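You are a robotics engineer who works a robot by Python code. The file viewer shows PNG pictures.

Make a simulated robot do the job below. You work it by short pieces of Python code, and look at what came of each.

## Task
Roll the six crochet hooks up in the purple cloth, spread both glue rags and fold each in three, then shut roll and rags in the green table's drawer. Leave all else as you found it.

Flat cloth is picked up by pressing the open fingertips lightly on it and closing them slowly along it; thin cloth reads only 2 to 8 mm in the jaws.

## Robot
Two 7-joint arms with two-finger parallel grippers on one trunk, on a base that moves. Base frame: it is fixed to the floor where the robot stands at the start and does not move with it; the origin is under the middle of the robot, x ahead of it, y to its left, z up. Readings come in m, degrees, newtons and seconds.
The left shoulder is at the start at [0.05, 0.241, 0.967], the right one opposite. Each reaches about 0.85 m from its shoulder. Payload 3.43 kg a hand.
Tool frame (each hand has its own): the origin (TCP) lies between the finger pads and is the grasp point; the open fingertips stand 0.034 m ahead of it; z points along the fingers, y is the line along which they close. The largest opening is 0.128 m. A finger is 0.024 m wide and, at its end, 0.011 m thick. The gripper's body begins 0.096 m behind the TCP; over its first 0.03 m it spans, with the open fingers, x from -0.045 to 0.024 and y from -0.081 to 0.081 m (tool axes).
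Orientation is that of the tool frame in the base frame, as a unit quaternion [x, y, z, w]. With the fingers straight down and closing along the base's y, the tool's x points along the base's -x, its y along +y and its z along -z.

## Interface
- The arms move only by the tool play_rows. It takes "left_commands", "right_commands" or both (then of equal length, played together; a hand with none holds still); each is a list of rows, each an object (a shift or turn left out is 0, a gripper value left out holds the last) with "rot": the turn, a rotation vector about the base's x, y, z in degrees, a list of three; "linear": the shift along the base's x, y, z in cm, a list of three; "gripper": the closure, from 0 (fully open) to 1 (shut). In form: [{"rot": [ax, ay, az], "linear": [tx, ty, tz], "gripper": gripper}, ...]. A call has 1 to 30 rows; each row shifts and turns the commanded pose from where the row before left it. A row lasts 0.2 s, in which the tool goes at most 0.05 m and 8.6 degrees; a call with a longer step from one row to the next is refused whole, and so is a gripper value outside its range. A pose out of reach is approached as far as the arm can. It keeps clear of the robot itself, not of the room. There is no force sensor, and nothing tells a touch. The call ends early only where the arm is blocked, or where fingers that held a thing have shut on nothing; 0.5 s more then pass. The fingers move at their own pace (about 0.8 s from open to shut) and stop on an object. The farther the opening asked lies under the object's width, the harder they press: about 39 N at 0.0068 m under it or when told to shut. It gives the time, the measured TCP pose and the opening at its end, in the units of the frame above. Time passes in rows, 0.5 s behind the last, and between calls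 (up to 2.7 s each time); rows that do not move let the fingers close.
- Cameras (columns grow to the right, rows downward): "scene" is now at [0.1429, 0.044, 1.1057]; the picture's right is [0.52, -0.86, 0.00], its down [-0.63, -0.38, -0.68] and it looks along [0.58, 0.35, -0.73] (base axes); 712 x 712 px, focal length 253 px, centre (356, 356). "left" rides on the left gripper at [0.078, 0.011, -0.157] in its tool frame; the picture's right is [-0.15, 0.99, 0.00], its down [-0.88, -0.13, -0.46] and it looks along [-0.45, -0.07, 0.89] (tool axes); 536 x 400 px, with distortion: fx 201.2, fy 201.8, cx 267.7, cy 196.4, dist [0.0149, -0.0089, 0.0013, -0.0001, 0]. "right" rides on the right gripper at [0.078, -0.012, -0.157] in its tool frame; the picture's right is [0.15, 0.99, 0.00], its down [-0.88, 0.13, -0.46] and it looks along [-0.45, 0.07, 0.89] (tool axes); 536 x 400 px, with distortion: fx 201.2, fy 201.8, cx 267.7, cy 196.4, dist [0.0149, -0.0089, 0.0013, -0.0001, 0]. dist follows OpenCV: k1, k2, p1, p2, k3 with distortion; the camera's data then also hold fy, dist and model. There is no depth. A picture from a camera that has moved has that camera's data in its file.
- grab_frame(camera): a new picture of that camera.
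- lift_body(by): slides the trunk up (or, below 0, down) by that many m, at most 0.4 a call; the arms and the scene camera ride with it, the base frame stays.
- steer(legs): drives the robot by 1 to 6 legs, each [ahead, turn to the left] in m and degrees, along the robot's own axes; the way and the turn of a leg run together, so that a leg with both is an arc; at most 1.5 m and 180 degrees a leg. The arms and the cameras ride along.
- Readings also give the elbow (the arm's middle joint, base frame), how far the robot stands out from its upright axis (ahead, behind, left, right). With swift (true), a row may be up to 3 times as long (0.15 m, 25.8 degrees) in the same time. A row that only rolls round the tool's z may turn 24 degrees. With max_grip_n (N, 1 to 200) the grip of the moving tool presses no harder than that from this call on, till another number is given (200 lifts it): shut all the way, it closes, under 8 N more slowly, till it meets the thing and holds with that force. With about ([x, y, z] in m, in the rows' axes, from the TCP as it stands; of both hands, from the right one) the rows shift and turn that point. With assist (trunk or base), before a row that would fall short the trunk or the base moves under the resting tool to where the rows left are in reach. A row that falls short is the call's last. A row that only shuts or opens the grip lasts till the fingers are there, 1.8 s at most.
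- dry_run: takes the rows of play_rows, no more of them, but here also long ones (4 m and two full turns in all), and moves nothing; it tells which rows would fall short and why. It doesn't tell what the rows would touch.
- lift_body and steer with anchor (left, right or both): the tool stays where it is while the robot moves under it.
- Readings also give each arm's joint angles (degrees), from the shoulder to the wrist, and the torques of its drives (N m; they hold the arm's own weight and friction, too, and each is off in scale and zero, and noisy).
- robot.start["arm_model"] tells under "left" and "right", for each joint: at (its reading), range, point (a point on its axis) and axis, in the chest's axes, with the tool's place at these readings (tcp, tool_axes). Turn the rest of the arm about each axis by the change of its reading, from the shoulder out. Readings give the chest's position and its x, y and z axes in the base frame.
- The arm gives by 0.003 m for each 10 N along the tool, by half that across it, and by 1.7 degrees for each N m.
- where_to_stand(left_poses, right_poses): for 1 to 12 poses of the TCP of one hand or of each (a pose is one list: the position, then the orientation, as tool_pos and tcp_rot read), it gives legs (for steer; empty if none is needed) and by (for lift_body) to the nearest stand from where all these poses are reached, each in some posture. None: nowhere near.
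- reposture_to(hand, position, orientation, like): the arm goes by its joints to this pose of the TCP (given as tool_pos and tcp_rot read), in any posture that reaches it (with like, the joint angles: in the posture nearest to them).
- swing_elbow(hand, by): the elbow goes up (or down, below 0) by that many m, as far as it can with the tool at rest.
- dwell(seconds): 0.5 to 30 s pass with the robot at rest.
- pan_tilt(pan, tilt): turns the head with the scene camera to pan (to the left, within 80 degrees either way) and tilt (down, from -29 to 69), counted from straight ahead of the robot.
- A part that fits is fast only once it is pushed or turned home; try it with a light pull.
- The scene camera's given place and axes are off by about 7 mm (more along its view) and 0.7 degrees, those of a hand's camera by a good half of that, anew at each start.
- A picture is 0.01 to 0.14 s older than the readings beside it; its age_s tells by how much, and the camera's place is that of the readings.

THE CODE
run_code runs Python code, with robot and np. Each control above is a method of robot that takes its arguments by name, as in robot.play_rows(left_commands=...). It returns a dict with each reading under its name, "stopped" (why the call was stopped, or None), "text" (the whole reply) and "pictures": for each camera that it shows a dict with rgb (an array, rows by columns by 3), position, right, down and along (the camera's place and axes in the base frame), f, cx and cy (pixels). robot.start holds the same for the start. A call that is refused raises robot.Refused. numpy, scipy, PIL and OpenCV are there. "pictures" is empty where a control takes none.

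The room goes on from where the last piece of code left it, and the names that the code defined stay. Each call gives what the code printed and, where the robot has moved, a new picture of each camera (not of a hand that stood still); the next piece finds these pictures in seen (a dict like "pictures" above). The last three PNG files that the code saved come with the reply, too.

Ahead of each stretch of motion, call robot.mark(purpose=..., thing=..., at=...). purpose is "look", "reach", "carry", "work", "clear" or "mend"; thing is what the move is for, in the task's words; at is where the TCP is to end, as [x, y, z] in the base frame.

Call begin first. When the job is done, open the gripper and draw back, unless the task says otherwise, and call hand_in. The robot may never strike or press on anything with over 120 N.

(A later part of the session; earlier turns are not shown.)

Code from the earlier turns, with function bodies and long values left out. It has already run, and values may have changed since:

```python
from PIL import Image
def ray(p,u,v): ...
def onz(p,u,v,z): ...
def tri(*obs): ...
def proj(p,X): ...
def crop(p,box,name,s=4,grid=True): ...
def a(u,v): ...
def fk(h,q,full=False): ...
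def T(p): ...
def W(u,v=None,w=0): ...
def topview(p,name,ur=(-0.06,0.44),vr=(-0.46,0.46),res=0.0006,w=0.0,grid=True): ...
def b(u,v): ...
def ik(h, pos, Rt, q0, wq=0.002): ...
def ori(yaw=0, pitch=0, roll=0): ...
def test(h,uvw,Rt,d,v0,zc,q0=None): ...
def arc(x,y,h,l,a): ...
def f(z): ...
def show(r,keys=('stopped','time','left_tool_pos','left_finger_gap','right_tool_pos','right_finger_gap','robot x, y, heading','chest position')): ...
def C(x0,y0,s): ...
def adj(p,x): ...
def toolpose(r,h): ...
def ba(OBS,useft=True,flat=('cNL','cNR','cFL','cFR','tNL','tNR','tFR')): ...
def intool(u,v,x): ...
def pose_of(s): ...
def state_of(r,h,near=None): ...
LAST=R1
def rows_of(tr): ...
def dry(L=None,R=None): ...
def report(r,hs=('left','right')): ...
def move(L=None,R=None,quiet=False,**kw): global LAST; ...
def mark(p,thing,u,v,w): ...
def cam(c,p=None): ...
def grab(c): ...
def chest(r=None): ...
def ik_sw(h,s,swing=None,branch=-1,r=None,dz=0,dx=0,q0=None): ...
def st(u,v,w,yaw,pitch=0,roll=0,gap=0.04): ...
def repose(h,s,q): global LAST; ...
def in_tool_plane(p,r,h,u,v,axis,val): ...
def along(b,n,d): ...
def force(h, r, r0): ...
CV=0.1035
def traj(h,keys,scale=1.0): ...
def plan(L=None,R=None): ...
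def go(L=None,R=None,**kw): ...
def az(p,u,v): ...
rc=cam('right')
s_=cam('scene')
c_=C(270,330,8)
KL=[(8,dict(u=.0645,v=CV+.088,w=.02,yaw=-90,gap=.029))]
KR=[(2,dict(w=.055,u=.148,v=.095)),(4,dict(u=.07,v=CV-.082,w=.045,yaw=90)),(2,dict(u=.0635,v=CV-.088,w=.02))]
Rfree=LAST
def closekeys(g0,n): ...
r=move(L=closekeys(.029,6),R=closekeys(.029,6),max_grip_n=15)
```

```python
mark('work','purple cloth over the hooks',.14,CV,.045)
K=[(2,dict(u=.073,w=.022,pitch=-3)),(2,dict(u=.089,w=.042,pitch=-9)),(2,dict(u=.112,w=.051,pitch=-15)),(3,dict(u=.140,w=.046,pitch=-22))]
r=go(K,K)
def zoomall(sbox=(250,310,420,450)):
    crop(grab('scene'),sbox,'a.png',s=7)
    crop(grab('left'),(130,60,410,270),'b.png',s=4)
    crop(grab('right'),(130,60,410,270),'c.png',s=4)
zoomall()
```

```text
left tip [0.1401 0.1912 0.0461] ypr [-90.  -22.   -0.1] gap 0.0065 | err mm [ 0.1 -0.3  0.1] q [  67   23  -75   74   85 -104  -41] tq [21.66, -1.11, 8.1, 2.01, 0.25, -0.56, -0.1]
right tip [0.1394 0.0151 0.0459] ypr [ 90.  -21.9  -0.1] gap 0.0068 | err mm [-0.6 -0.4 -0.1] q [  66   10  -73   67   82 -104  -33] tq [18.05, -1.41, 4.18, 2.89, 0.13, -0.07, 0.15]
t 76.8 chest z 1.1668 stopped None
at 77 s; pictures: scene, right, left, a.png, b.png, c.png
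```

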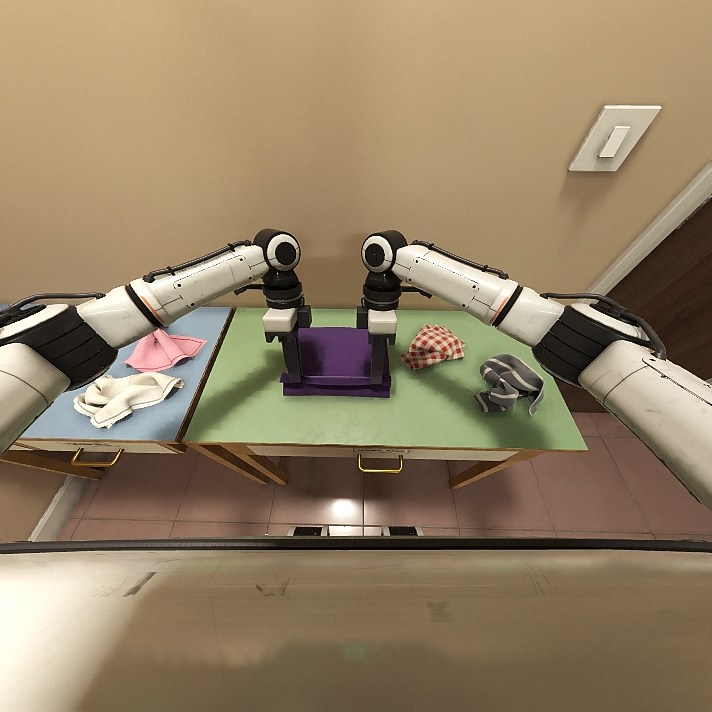

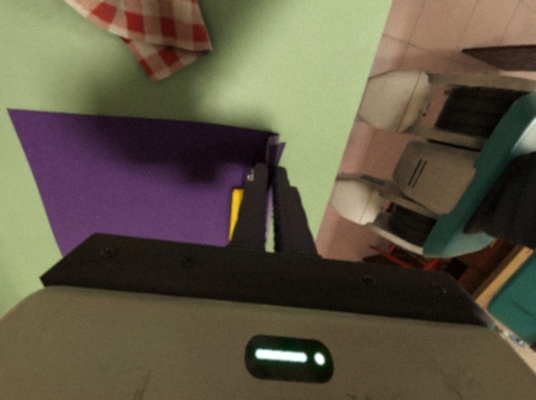

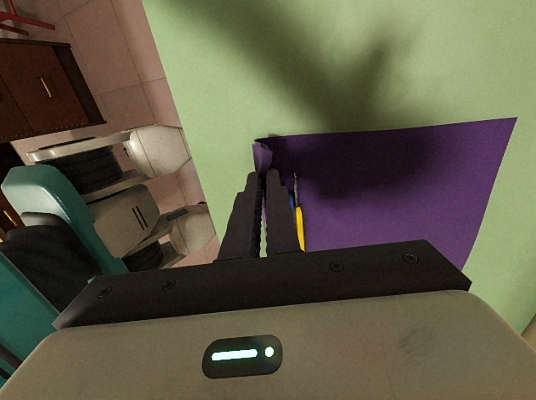

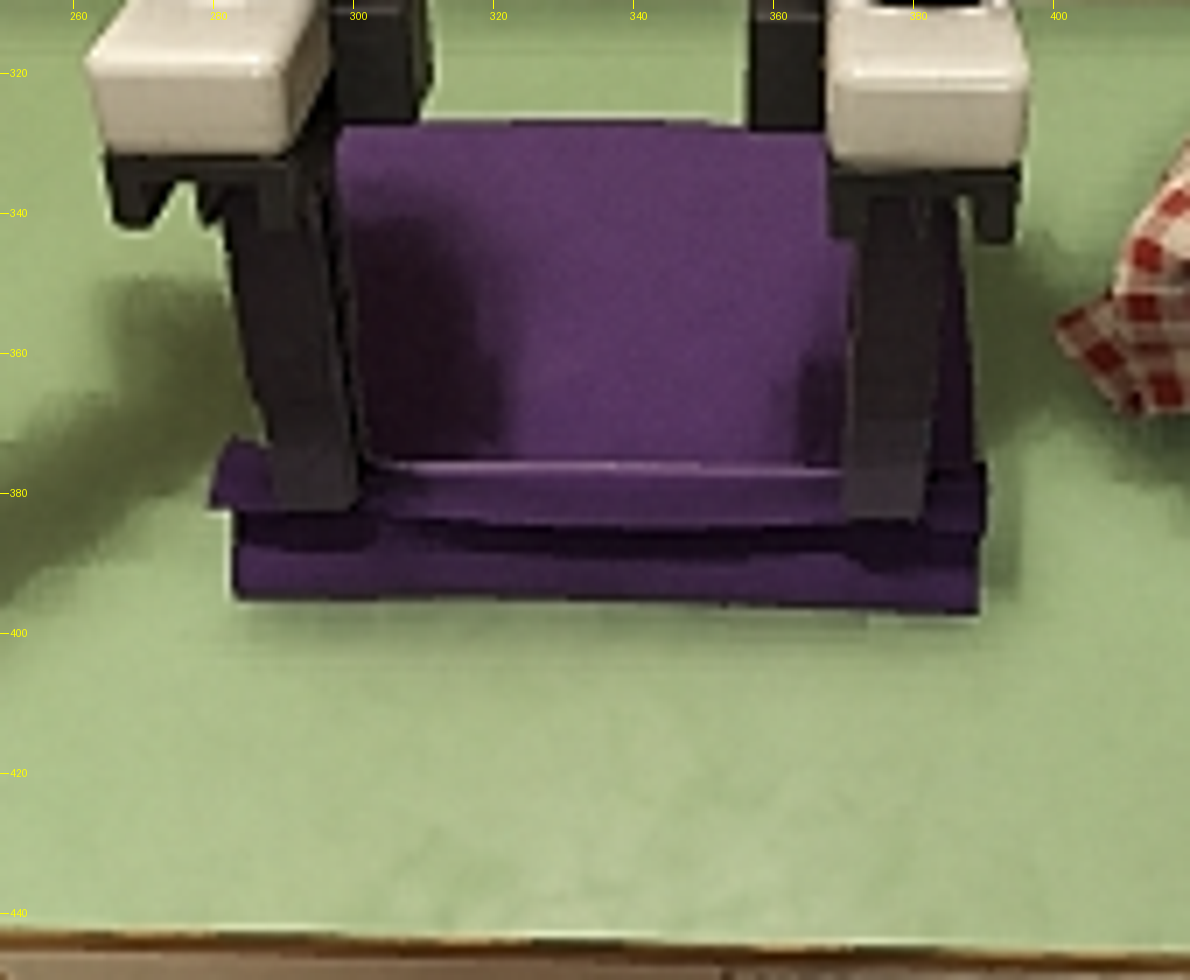

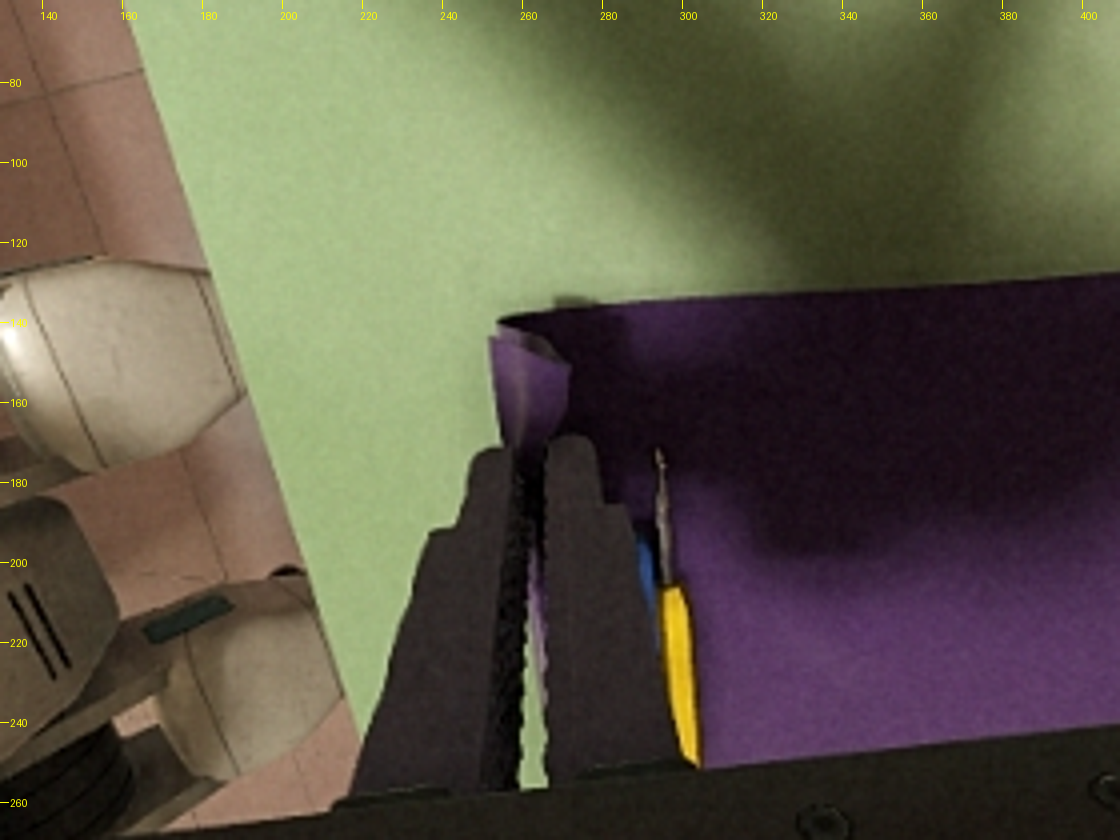

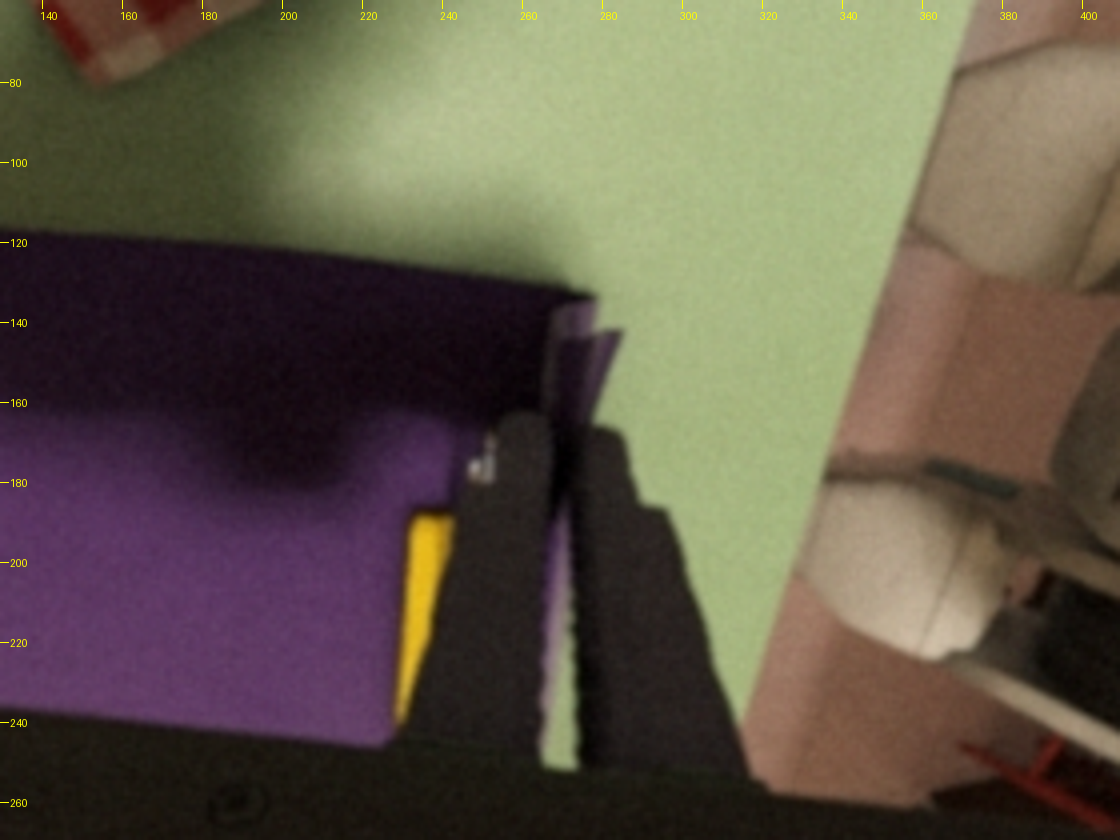

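```python
K=[(2,dict(u=.149,w=.043,pitch=-25)),(1,dict(u=.151,gap=.022)),(2,dict(u=.163,w=.048,gap=.036)),(2,{})]
r=go(K,K)
zoomall()
```

```text
left tip [0.1631 0.1908 0.0481] ypr [-90.  -25.2   0. ] gap 0.0359 | err mm [ 0.1 -0.7  0.1] q [  69   17  -76   60   86 -106  -48] tq [21.55, -0.44, 7.06, 2.4, 0.14, -0.42, -0.01]
right tip [0.1625 0.015  0.0484] ypr [ 90. -25.   0.] gap 0.0359 | err mm [-0.5 -0.5  0.4] q [  69    5  -73   53   83 -106  -41] tq [18.51, -0.79, 3.7, 2.82, 0.13, -0.09, 0.16]
t 78.3 chest z 1.1668 stopped None
at 78 s; pictures: scene, right, left, a.png, b.png, c.png
```

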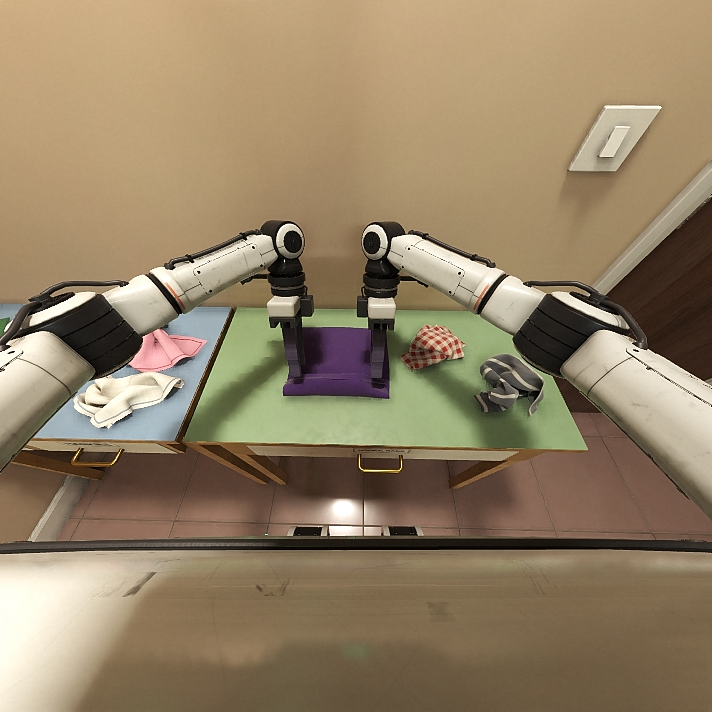

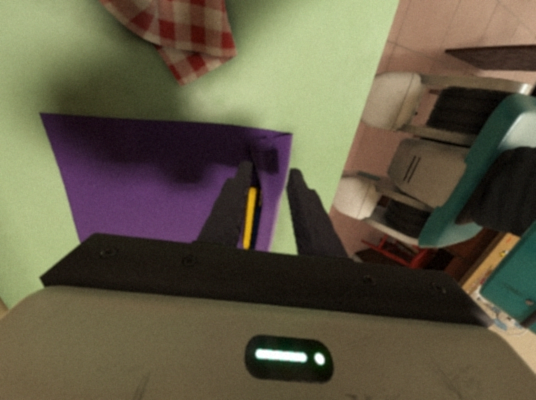

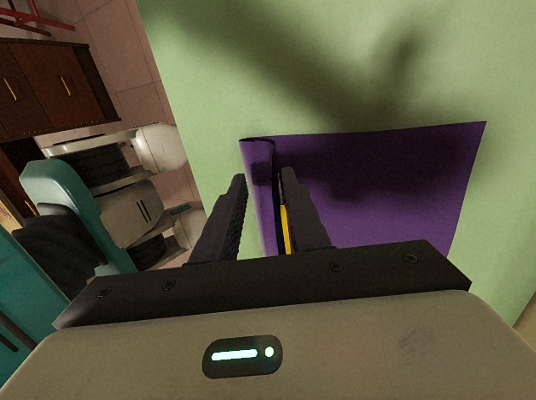

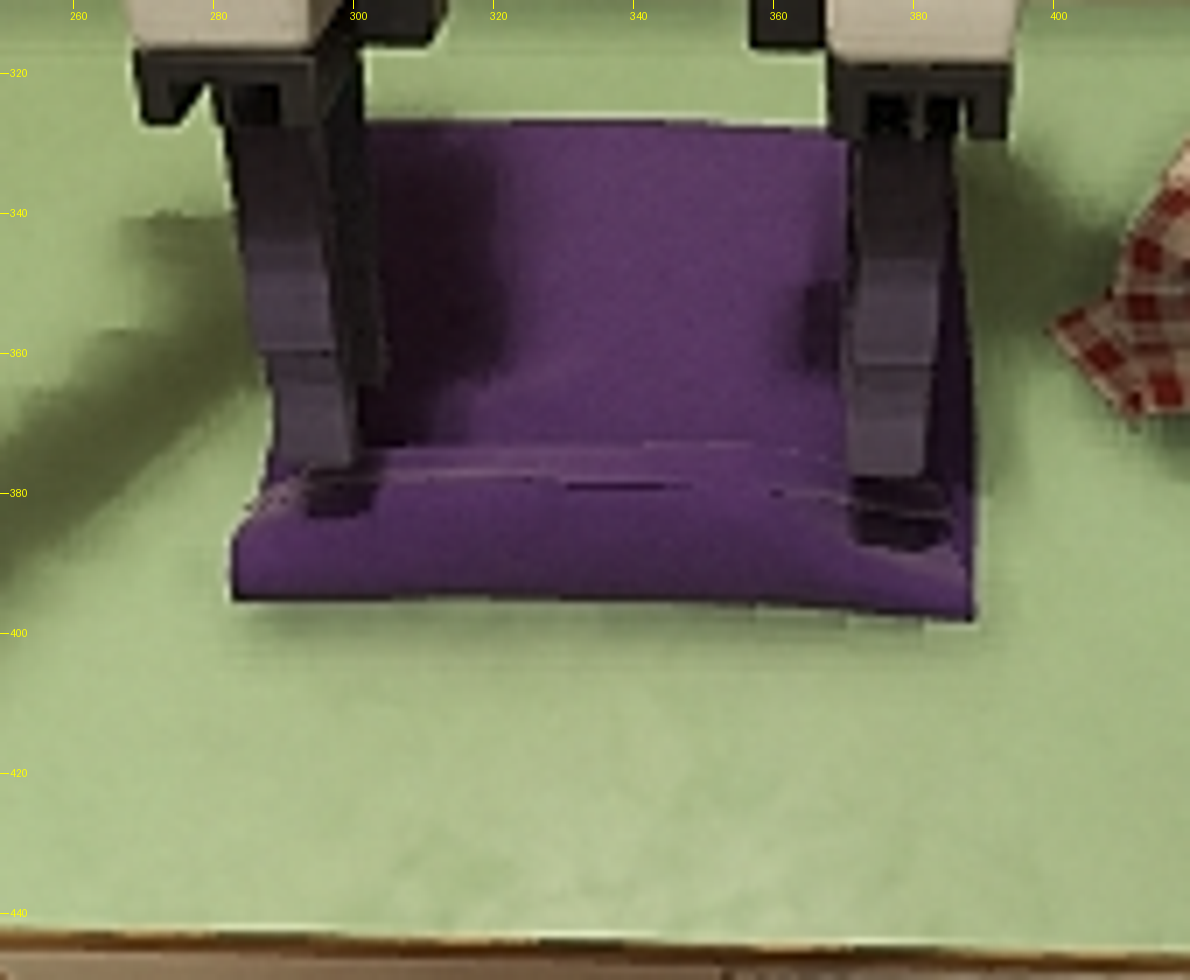

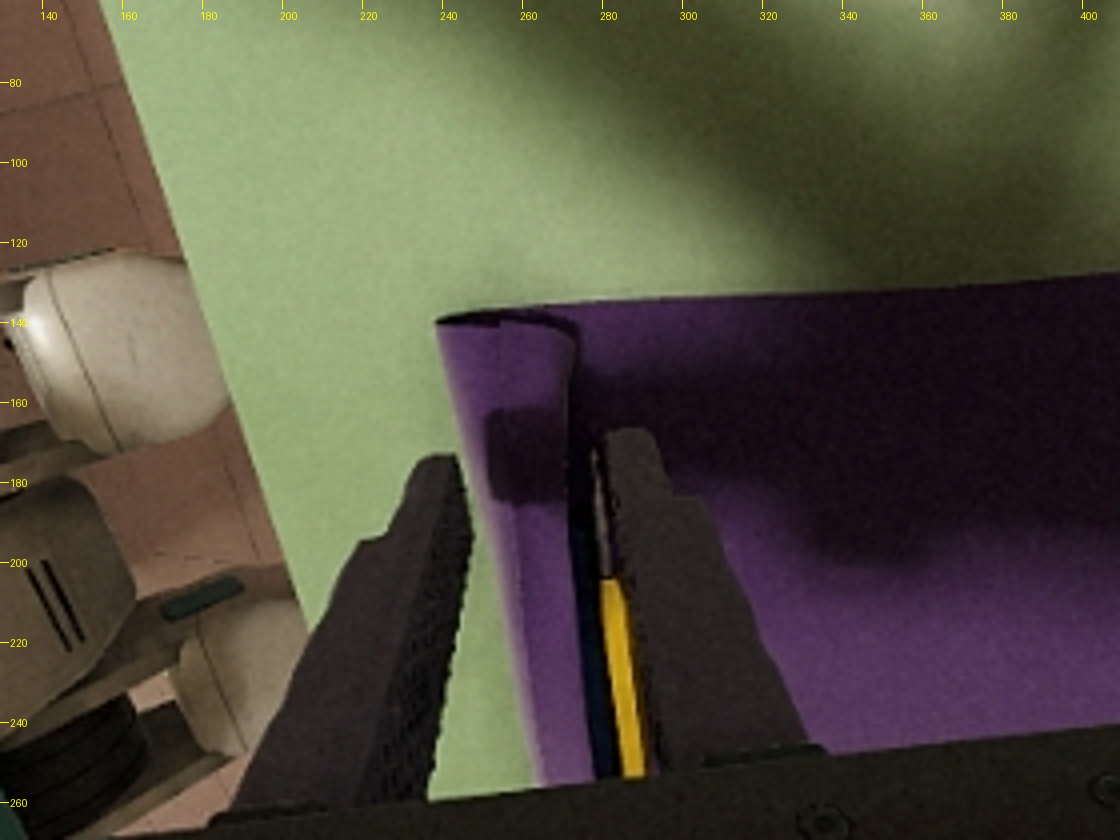

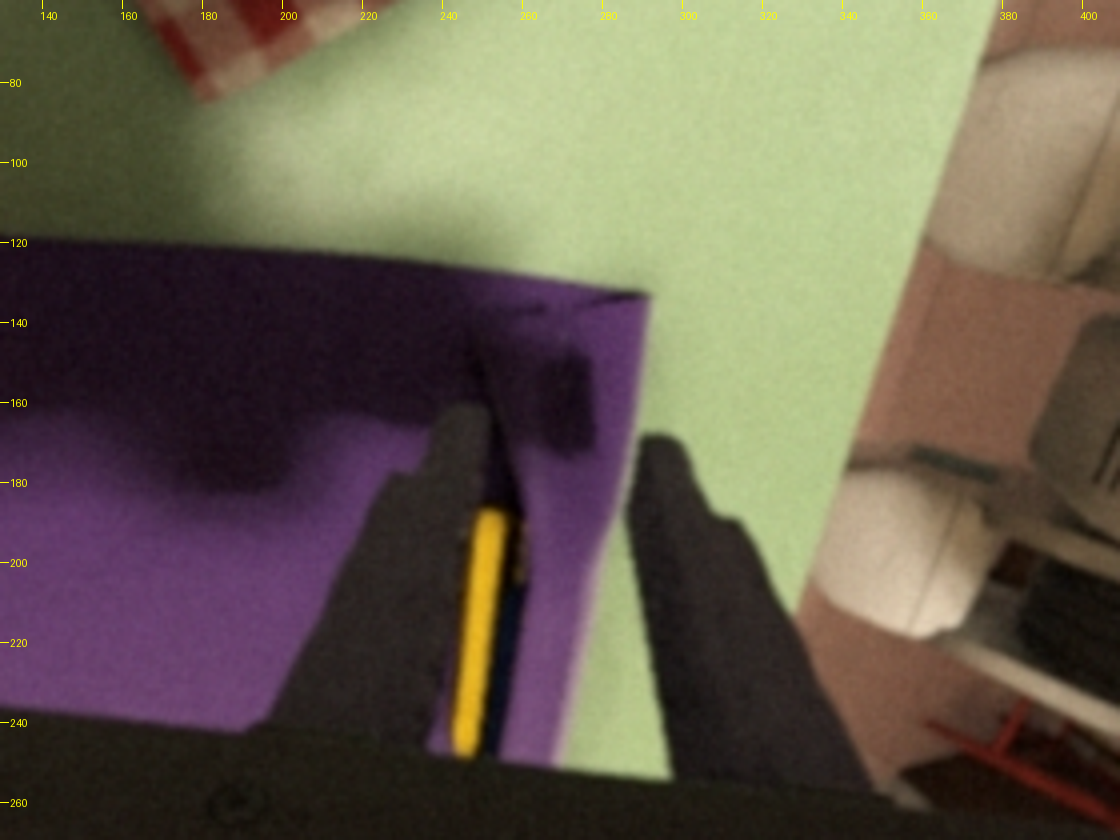

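```python
im1=topview(cam('left'),None,ur=(0.08,0.38),vr=(0.08,0.28),res=0.0004,w=0.002)
im2=topview(cam('right'),None,ur=(0.08,0.38),vr=(-0.08,0.12),res=0.0004,w=0.002)
def side(ims,name):
    Wd=sum(i.width for i in ims);H=max(i.height for i in ims);o=Image.new('RGB',(Wd,H));x=0
    for i in ims:o.paste(i,(x,0));x+=i.width
    o.save(name)
side([im1,im2],'a.png')
KL=[(2,dict(u=.18,w=.058,pitch=-20)),(5,dict(u=.318,v=CV+.085,w=.025,pitch=0,gap=.027)),(3,dict(u=.322,w=-.0005))]
KR=[(2,dict(u=.18,w=.058,pitch=-20)),(5,dict(u=.316,v=CV-.085,w=.025,pitch=0,gap=.027)),(3,dict(u=.320,w=-.0005))]
_=dry(KL,KR)
```

```text
10 rows: every row is in reach
at 78 s; pictures: scene, a.png
```

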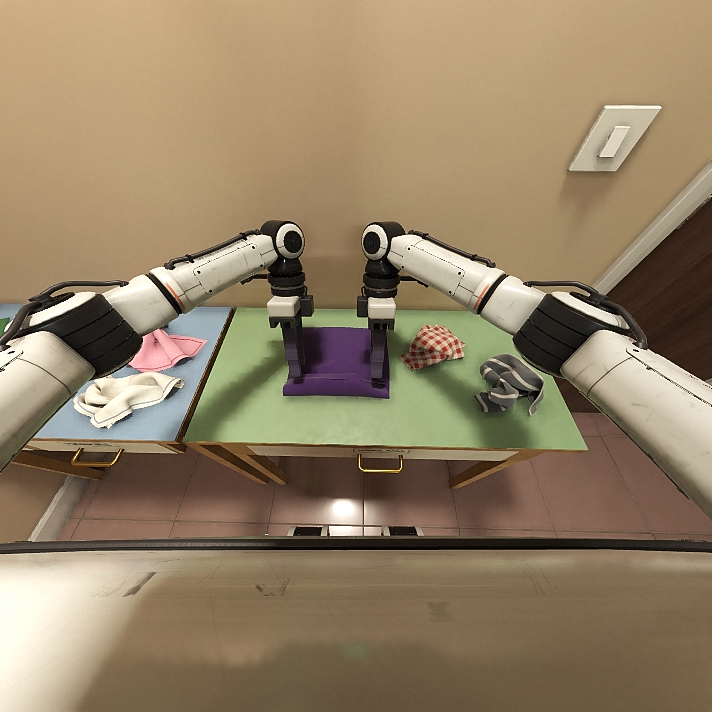

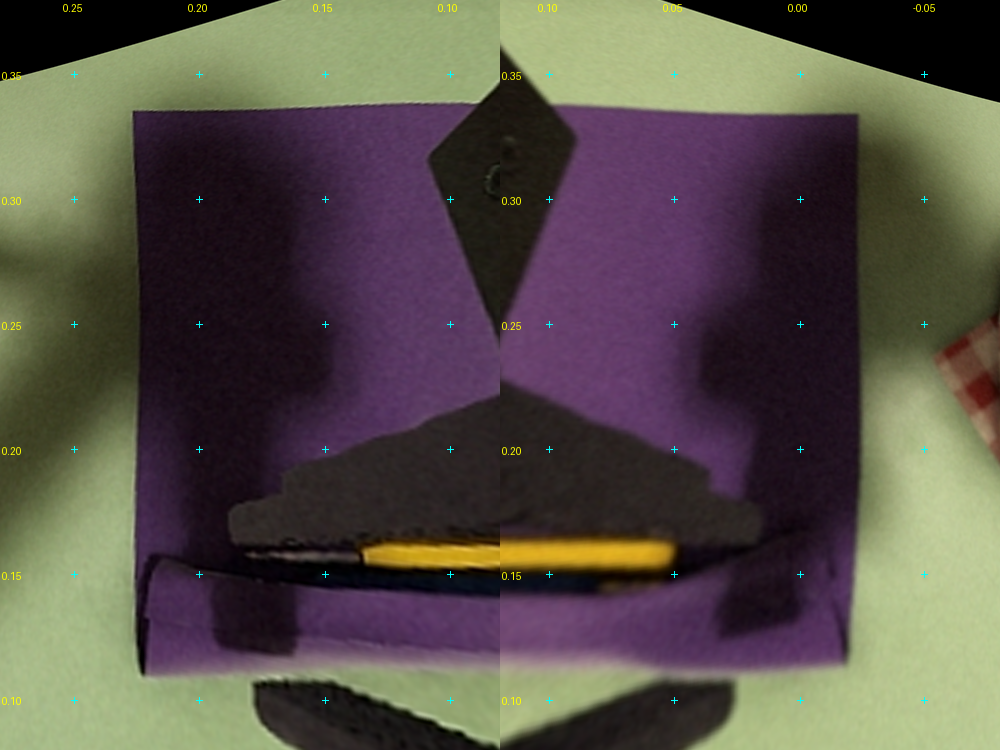

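```python
mark('reach','far edge of the purple cloth',.323,CV,0)
KL=[(2,dict(u=.18,w=.058,pitch=-20)),(5,dict(u=.319,v=CV+.085,w=.025,pitch=0,gap=.026)),(3,dict(u=.3235,w=-.001))]
KR=[(2,dict(u=.18,w=.058,pitch=-20)),(5,dict(u=.318,v=CV-.087,w=.025,pitch=0,gap=.026)),(3,dict(u=.3225,w=-.001))]
r=go(KL,KR)
zoomall((250,280,420,420))
```

```text
left tip [0.3238 0.1879 0.0015] ypr [-89.9  -0.   -0. ] gap 0.0260 | err mm [ 0.3 -0.6  2.5] q [ 72   4 -76  32  69 -81 -64] tq [20.67, -1.7, 3.61, 1.17, -0.17, 0.15, -0.05]
right tip [0.3213 0.0159 0.0015] ypr [90.1  0.1 -0.1] gap 0.0250 | err mm [-1.2 -0.6  2.5] q [ 74 -15 -72   8  66 -78 -66] tq [19.06, -1.7, 1.01, 1.92, -0.24, 0.2, 0.11]
t 81.0 chest z 1.1676 stopped None
at 81 s; pictures: scene, right, left, a.png, b.png, c.png
```

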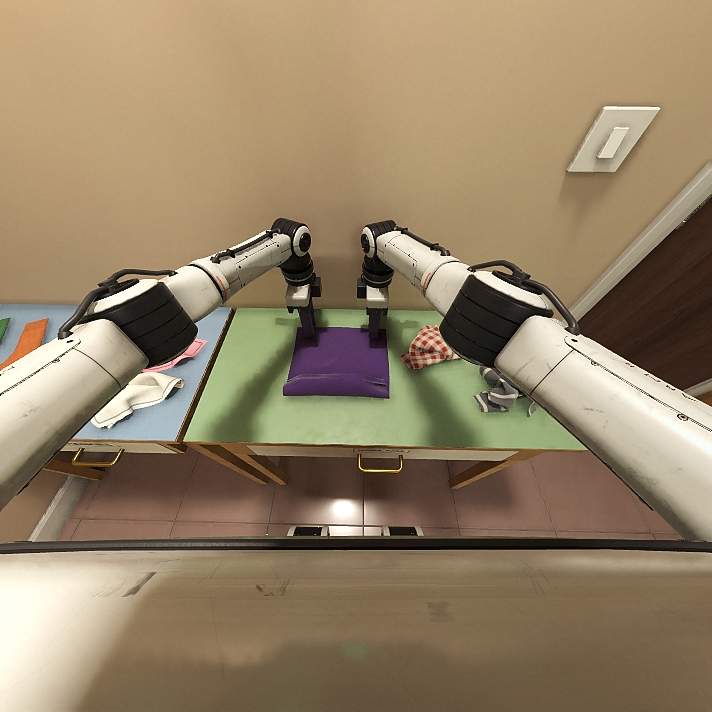

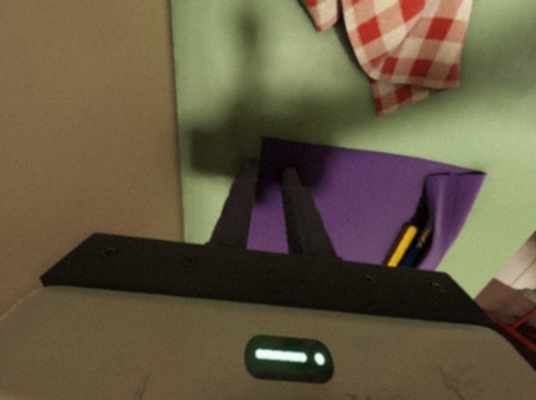

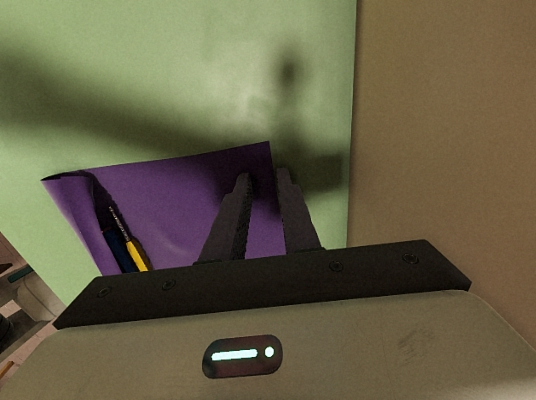

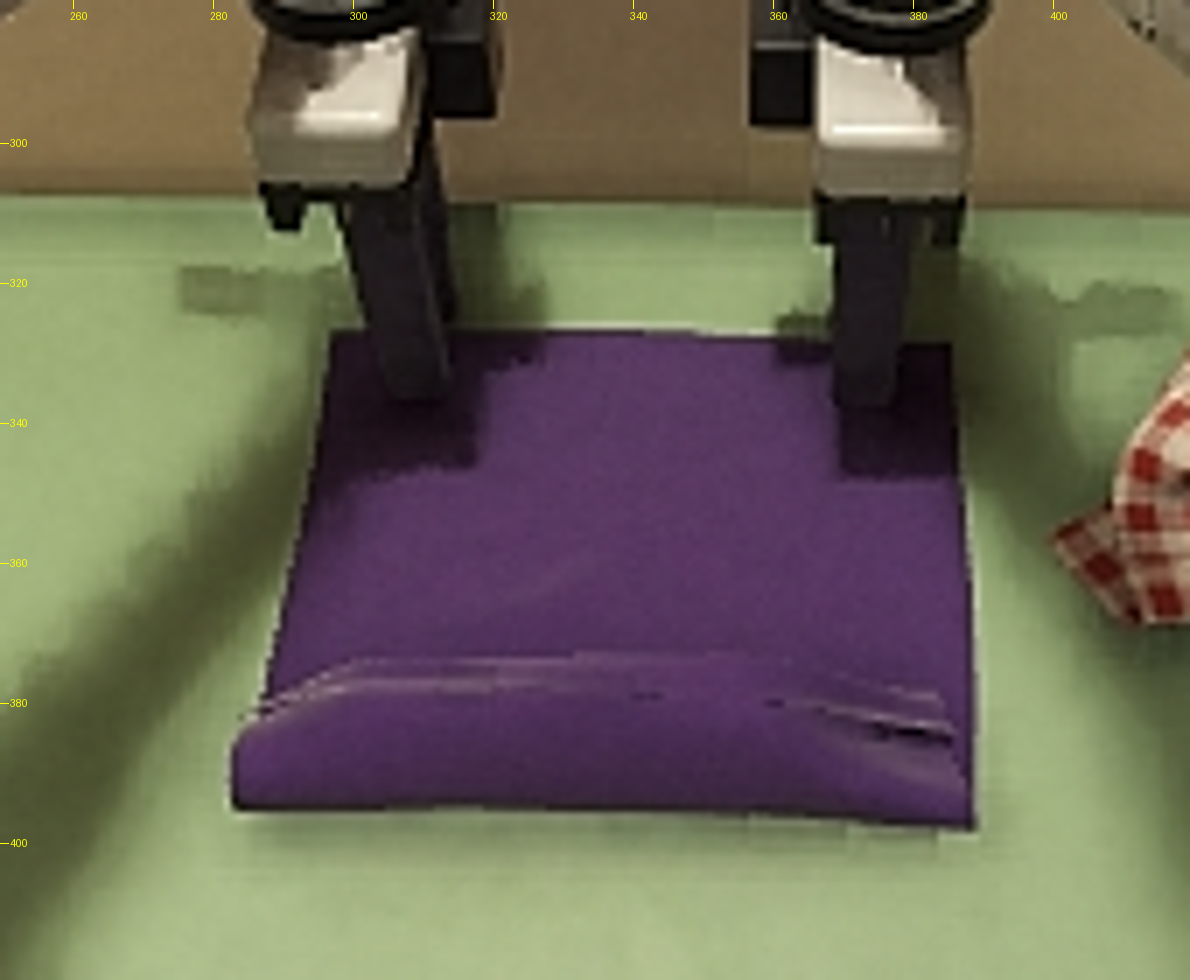

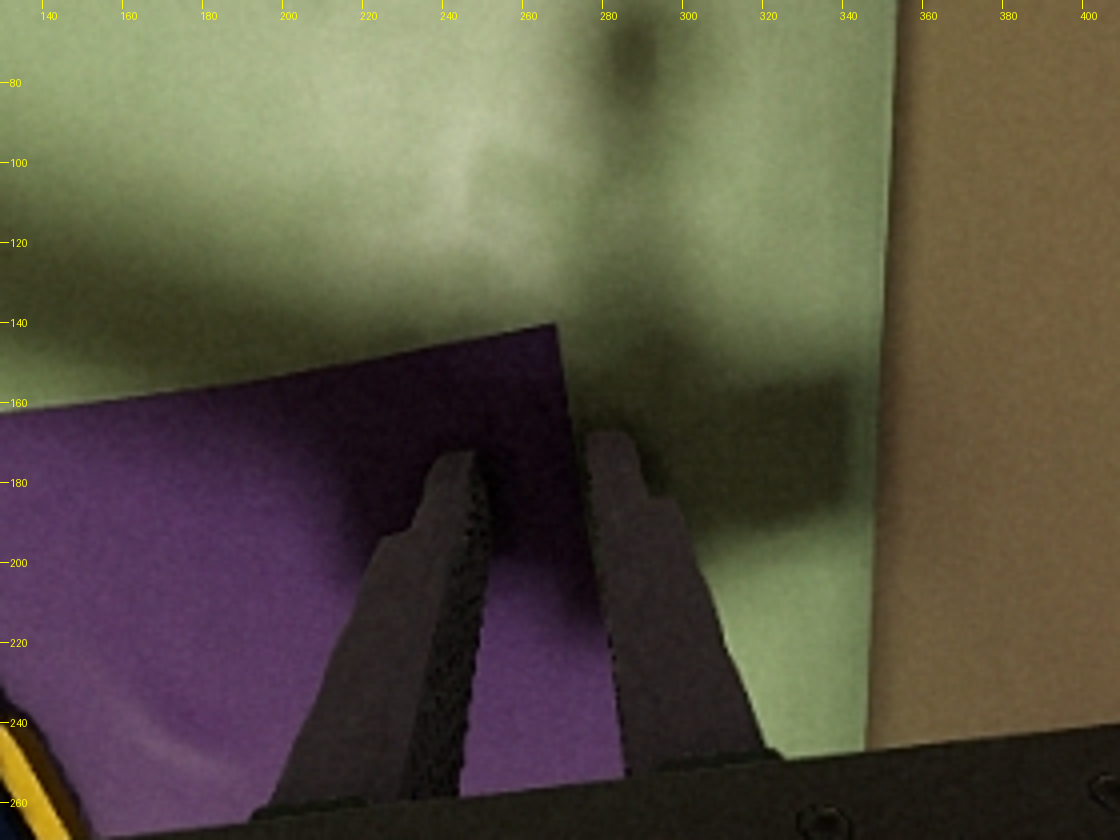

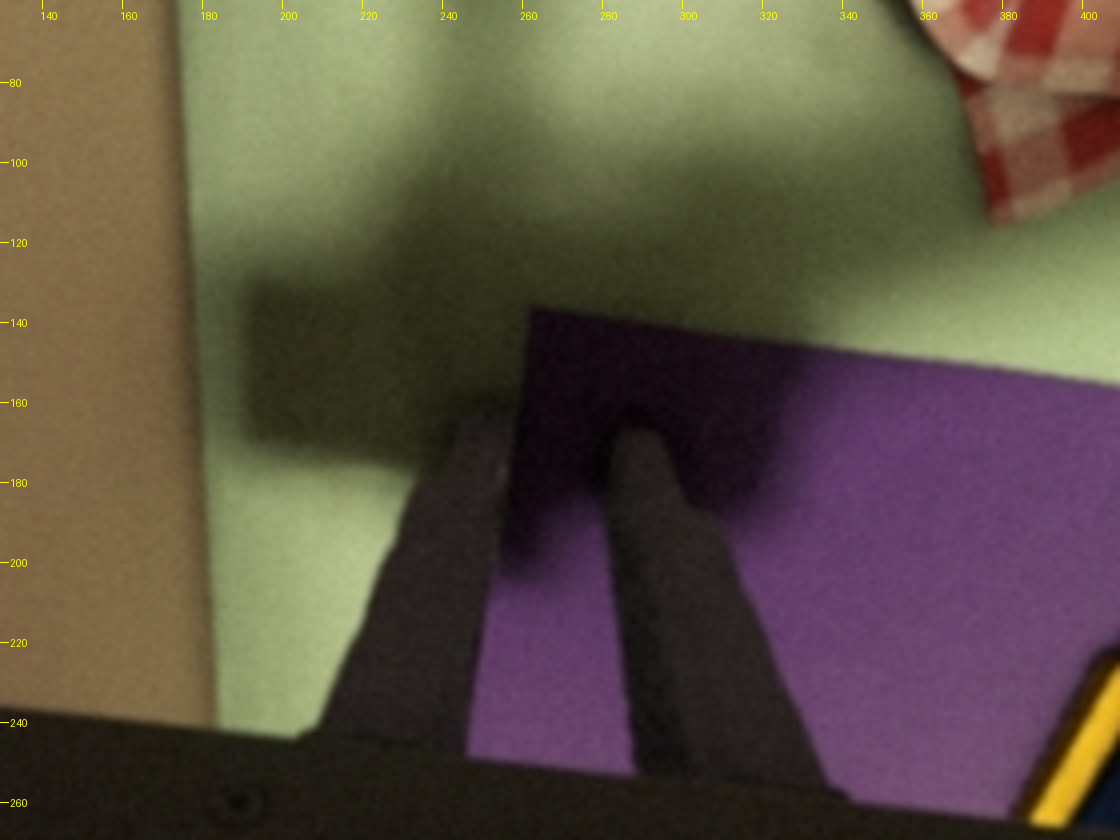

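```python
def closekeys(g0,n,du=-0.001,dv=0): return [(1,dict(gap=g,du=du,dv=dv)) for g in np.linspace(g0,0,n+1)[1:]]+[(3,{})]
r=move(L=closekeys(.026,6),R=closekeys(.026,6),max_grip_n=15)
zoomall((250,280,420,420))
```

```text
left tip [0.3189 0.1877 0.0016] ypr [-89.9   0.   -0.3] gap 0.0018 | err mm [ 1.4 -0.8  2.6] q [ 71   6 -76  36  69 -82 -62] tq [21.31, -0.92, 4.05, 1.29, -0.24, -0.42, -0.05]
right tip [0.3168 0.0161 0.0014] ypr [90.2  0.2  0.3] gap 0.0018 | err mm [ 0.3 -0.4  2.4] q [ 72  -7 -76  23  69 -80 -59] tq [17.91, -0.56, 1.83, 1.58, -0.2, -0.09, 0.11]
t 90.6 chest z 1.167 stopped None
at 91 s; pictures: scene, right, left, a.png, b.png, c.png
```

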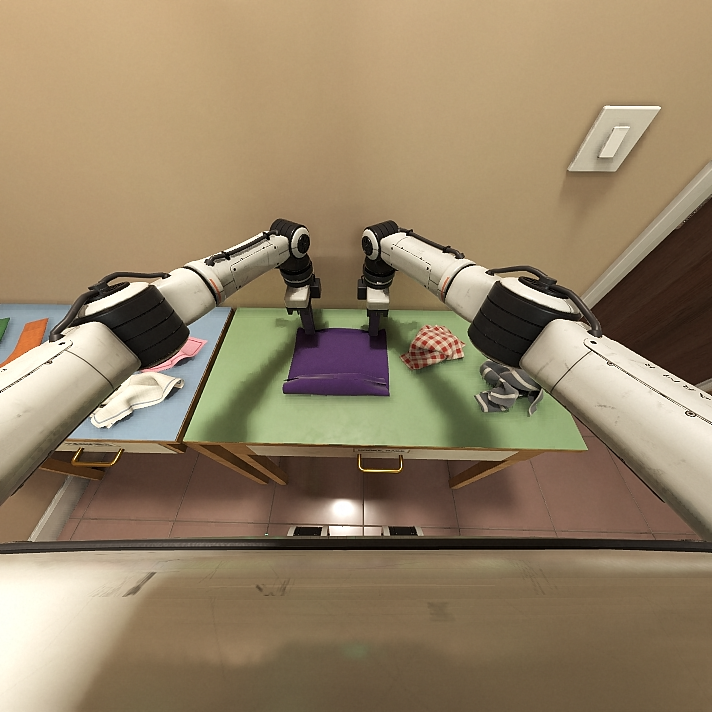

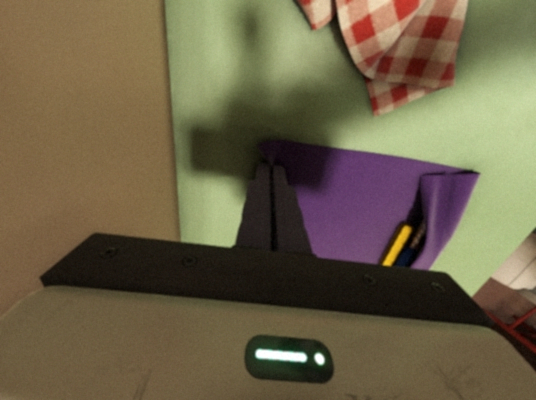

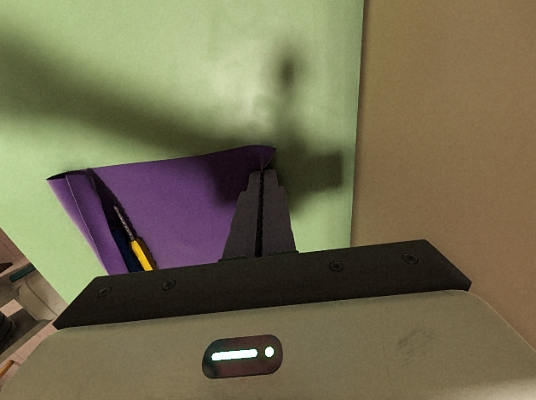

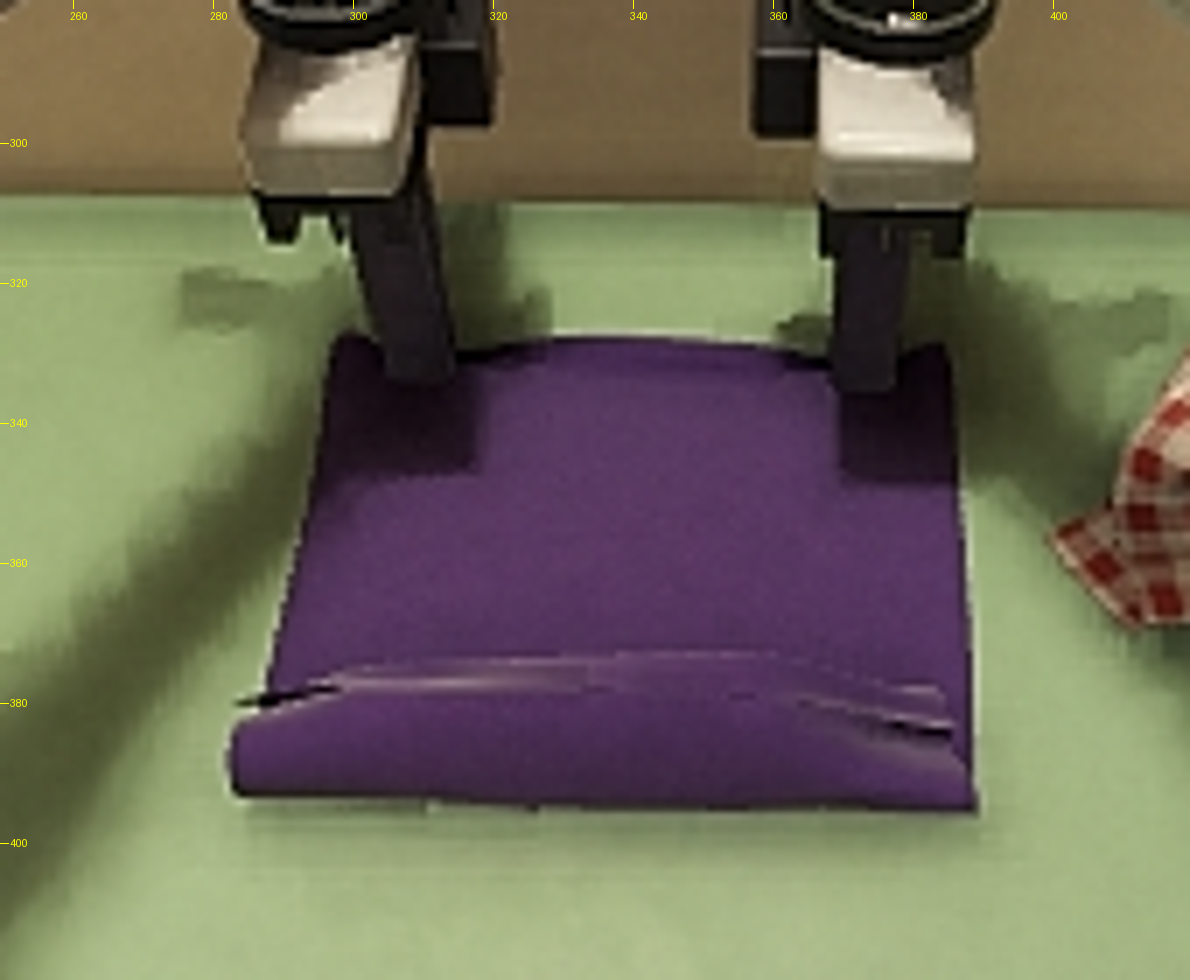

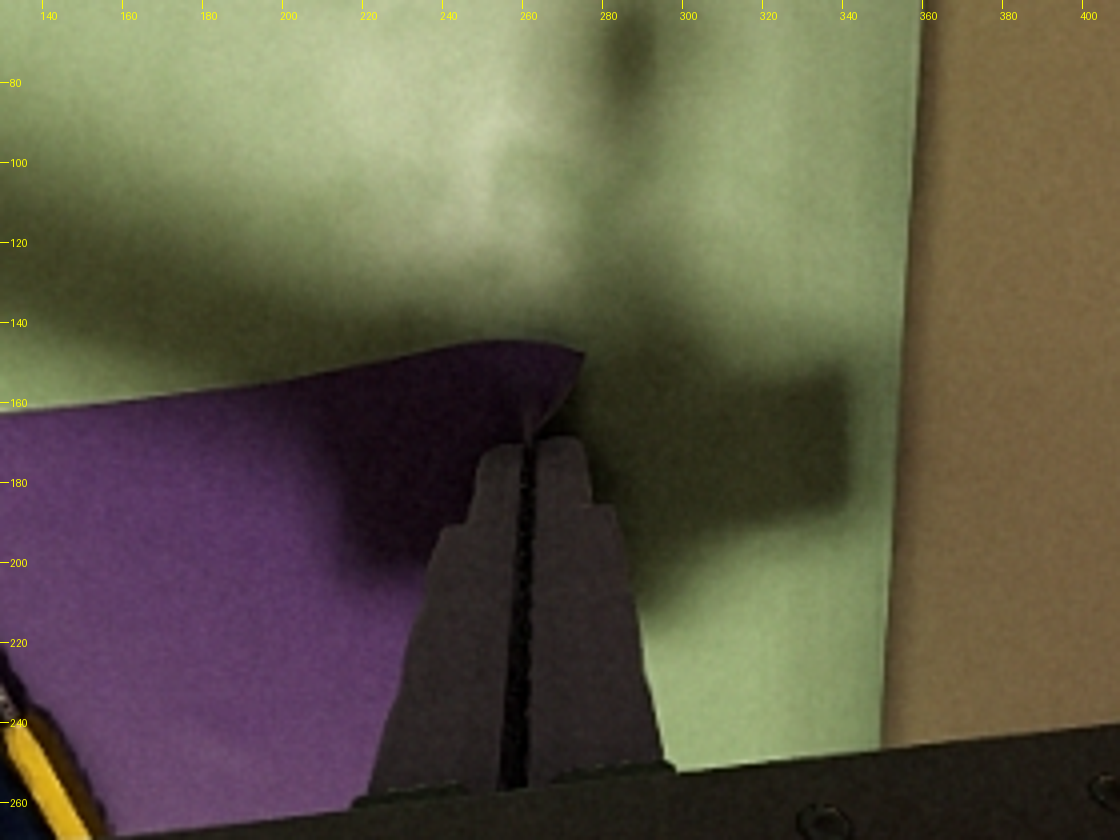

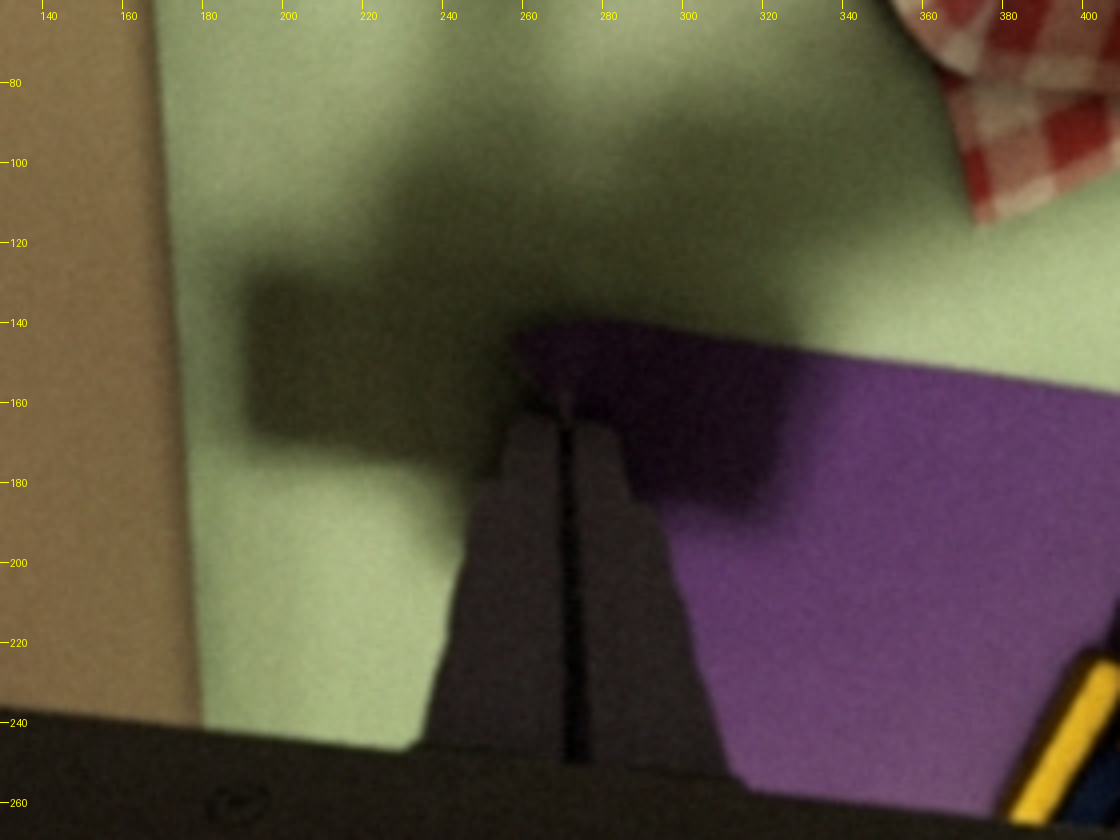

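```python
mark('work','purple cloth round the hooks',.06,CV,.04)
K=[(2,dict(u=.308,w=.035,pitch=3)),(3,dict(u=.258,w=.095,pitch=10)),(3,dict(u=.175,w=.125,pitch=15)),(3,dict(u=.098,w=.105,pitch=18)),(3,dict(u=.064,w=.062,pitch=18))]
r=go(K,K)
zoomall((250,320,420,450))
```

```text
left tip [0.0645 0.1884 0.0621] ypr [-89.9  18.   -0.1] gap 0.0021 | err mm [ 0.5 -0.1  0.1] q [ 62  42 -86 136  47 -94   0] tq [13.13, 0.43, 7.32, 2.27, -0.42, -0.1, -0.08]
right tip [0.0638 0.0163 0.0625] ypr [89.9 17.8  0.1] gap 0.0018 | err mm [-0.2 -0.2  0.5] q [  64   22  -88  126   48 -101   11] tq [12.61, -0.12, 4.48, 2.64, -0.3, 0.11, 0.04]
t 93.9 chest z 1.1667 stopped None
at 94 s; pictures: scene, right, left, a.png, b.png, c.png
```

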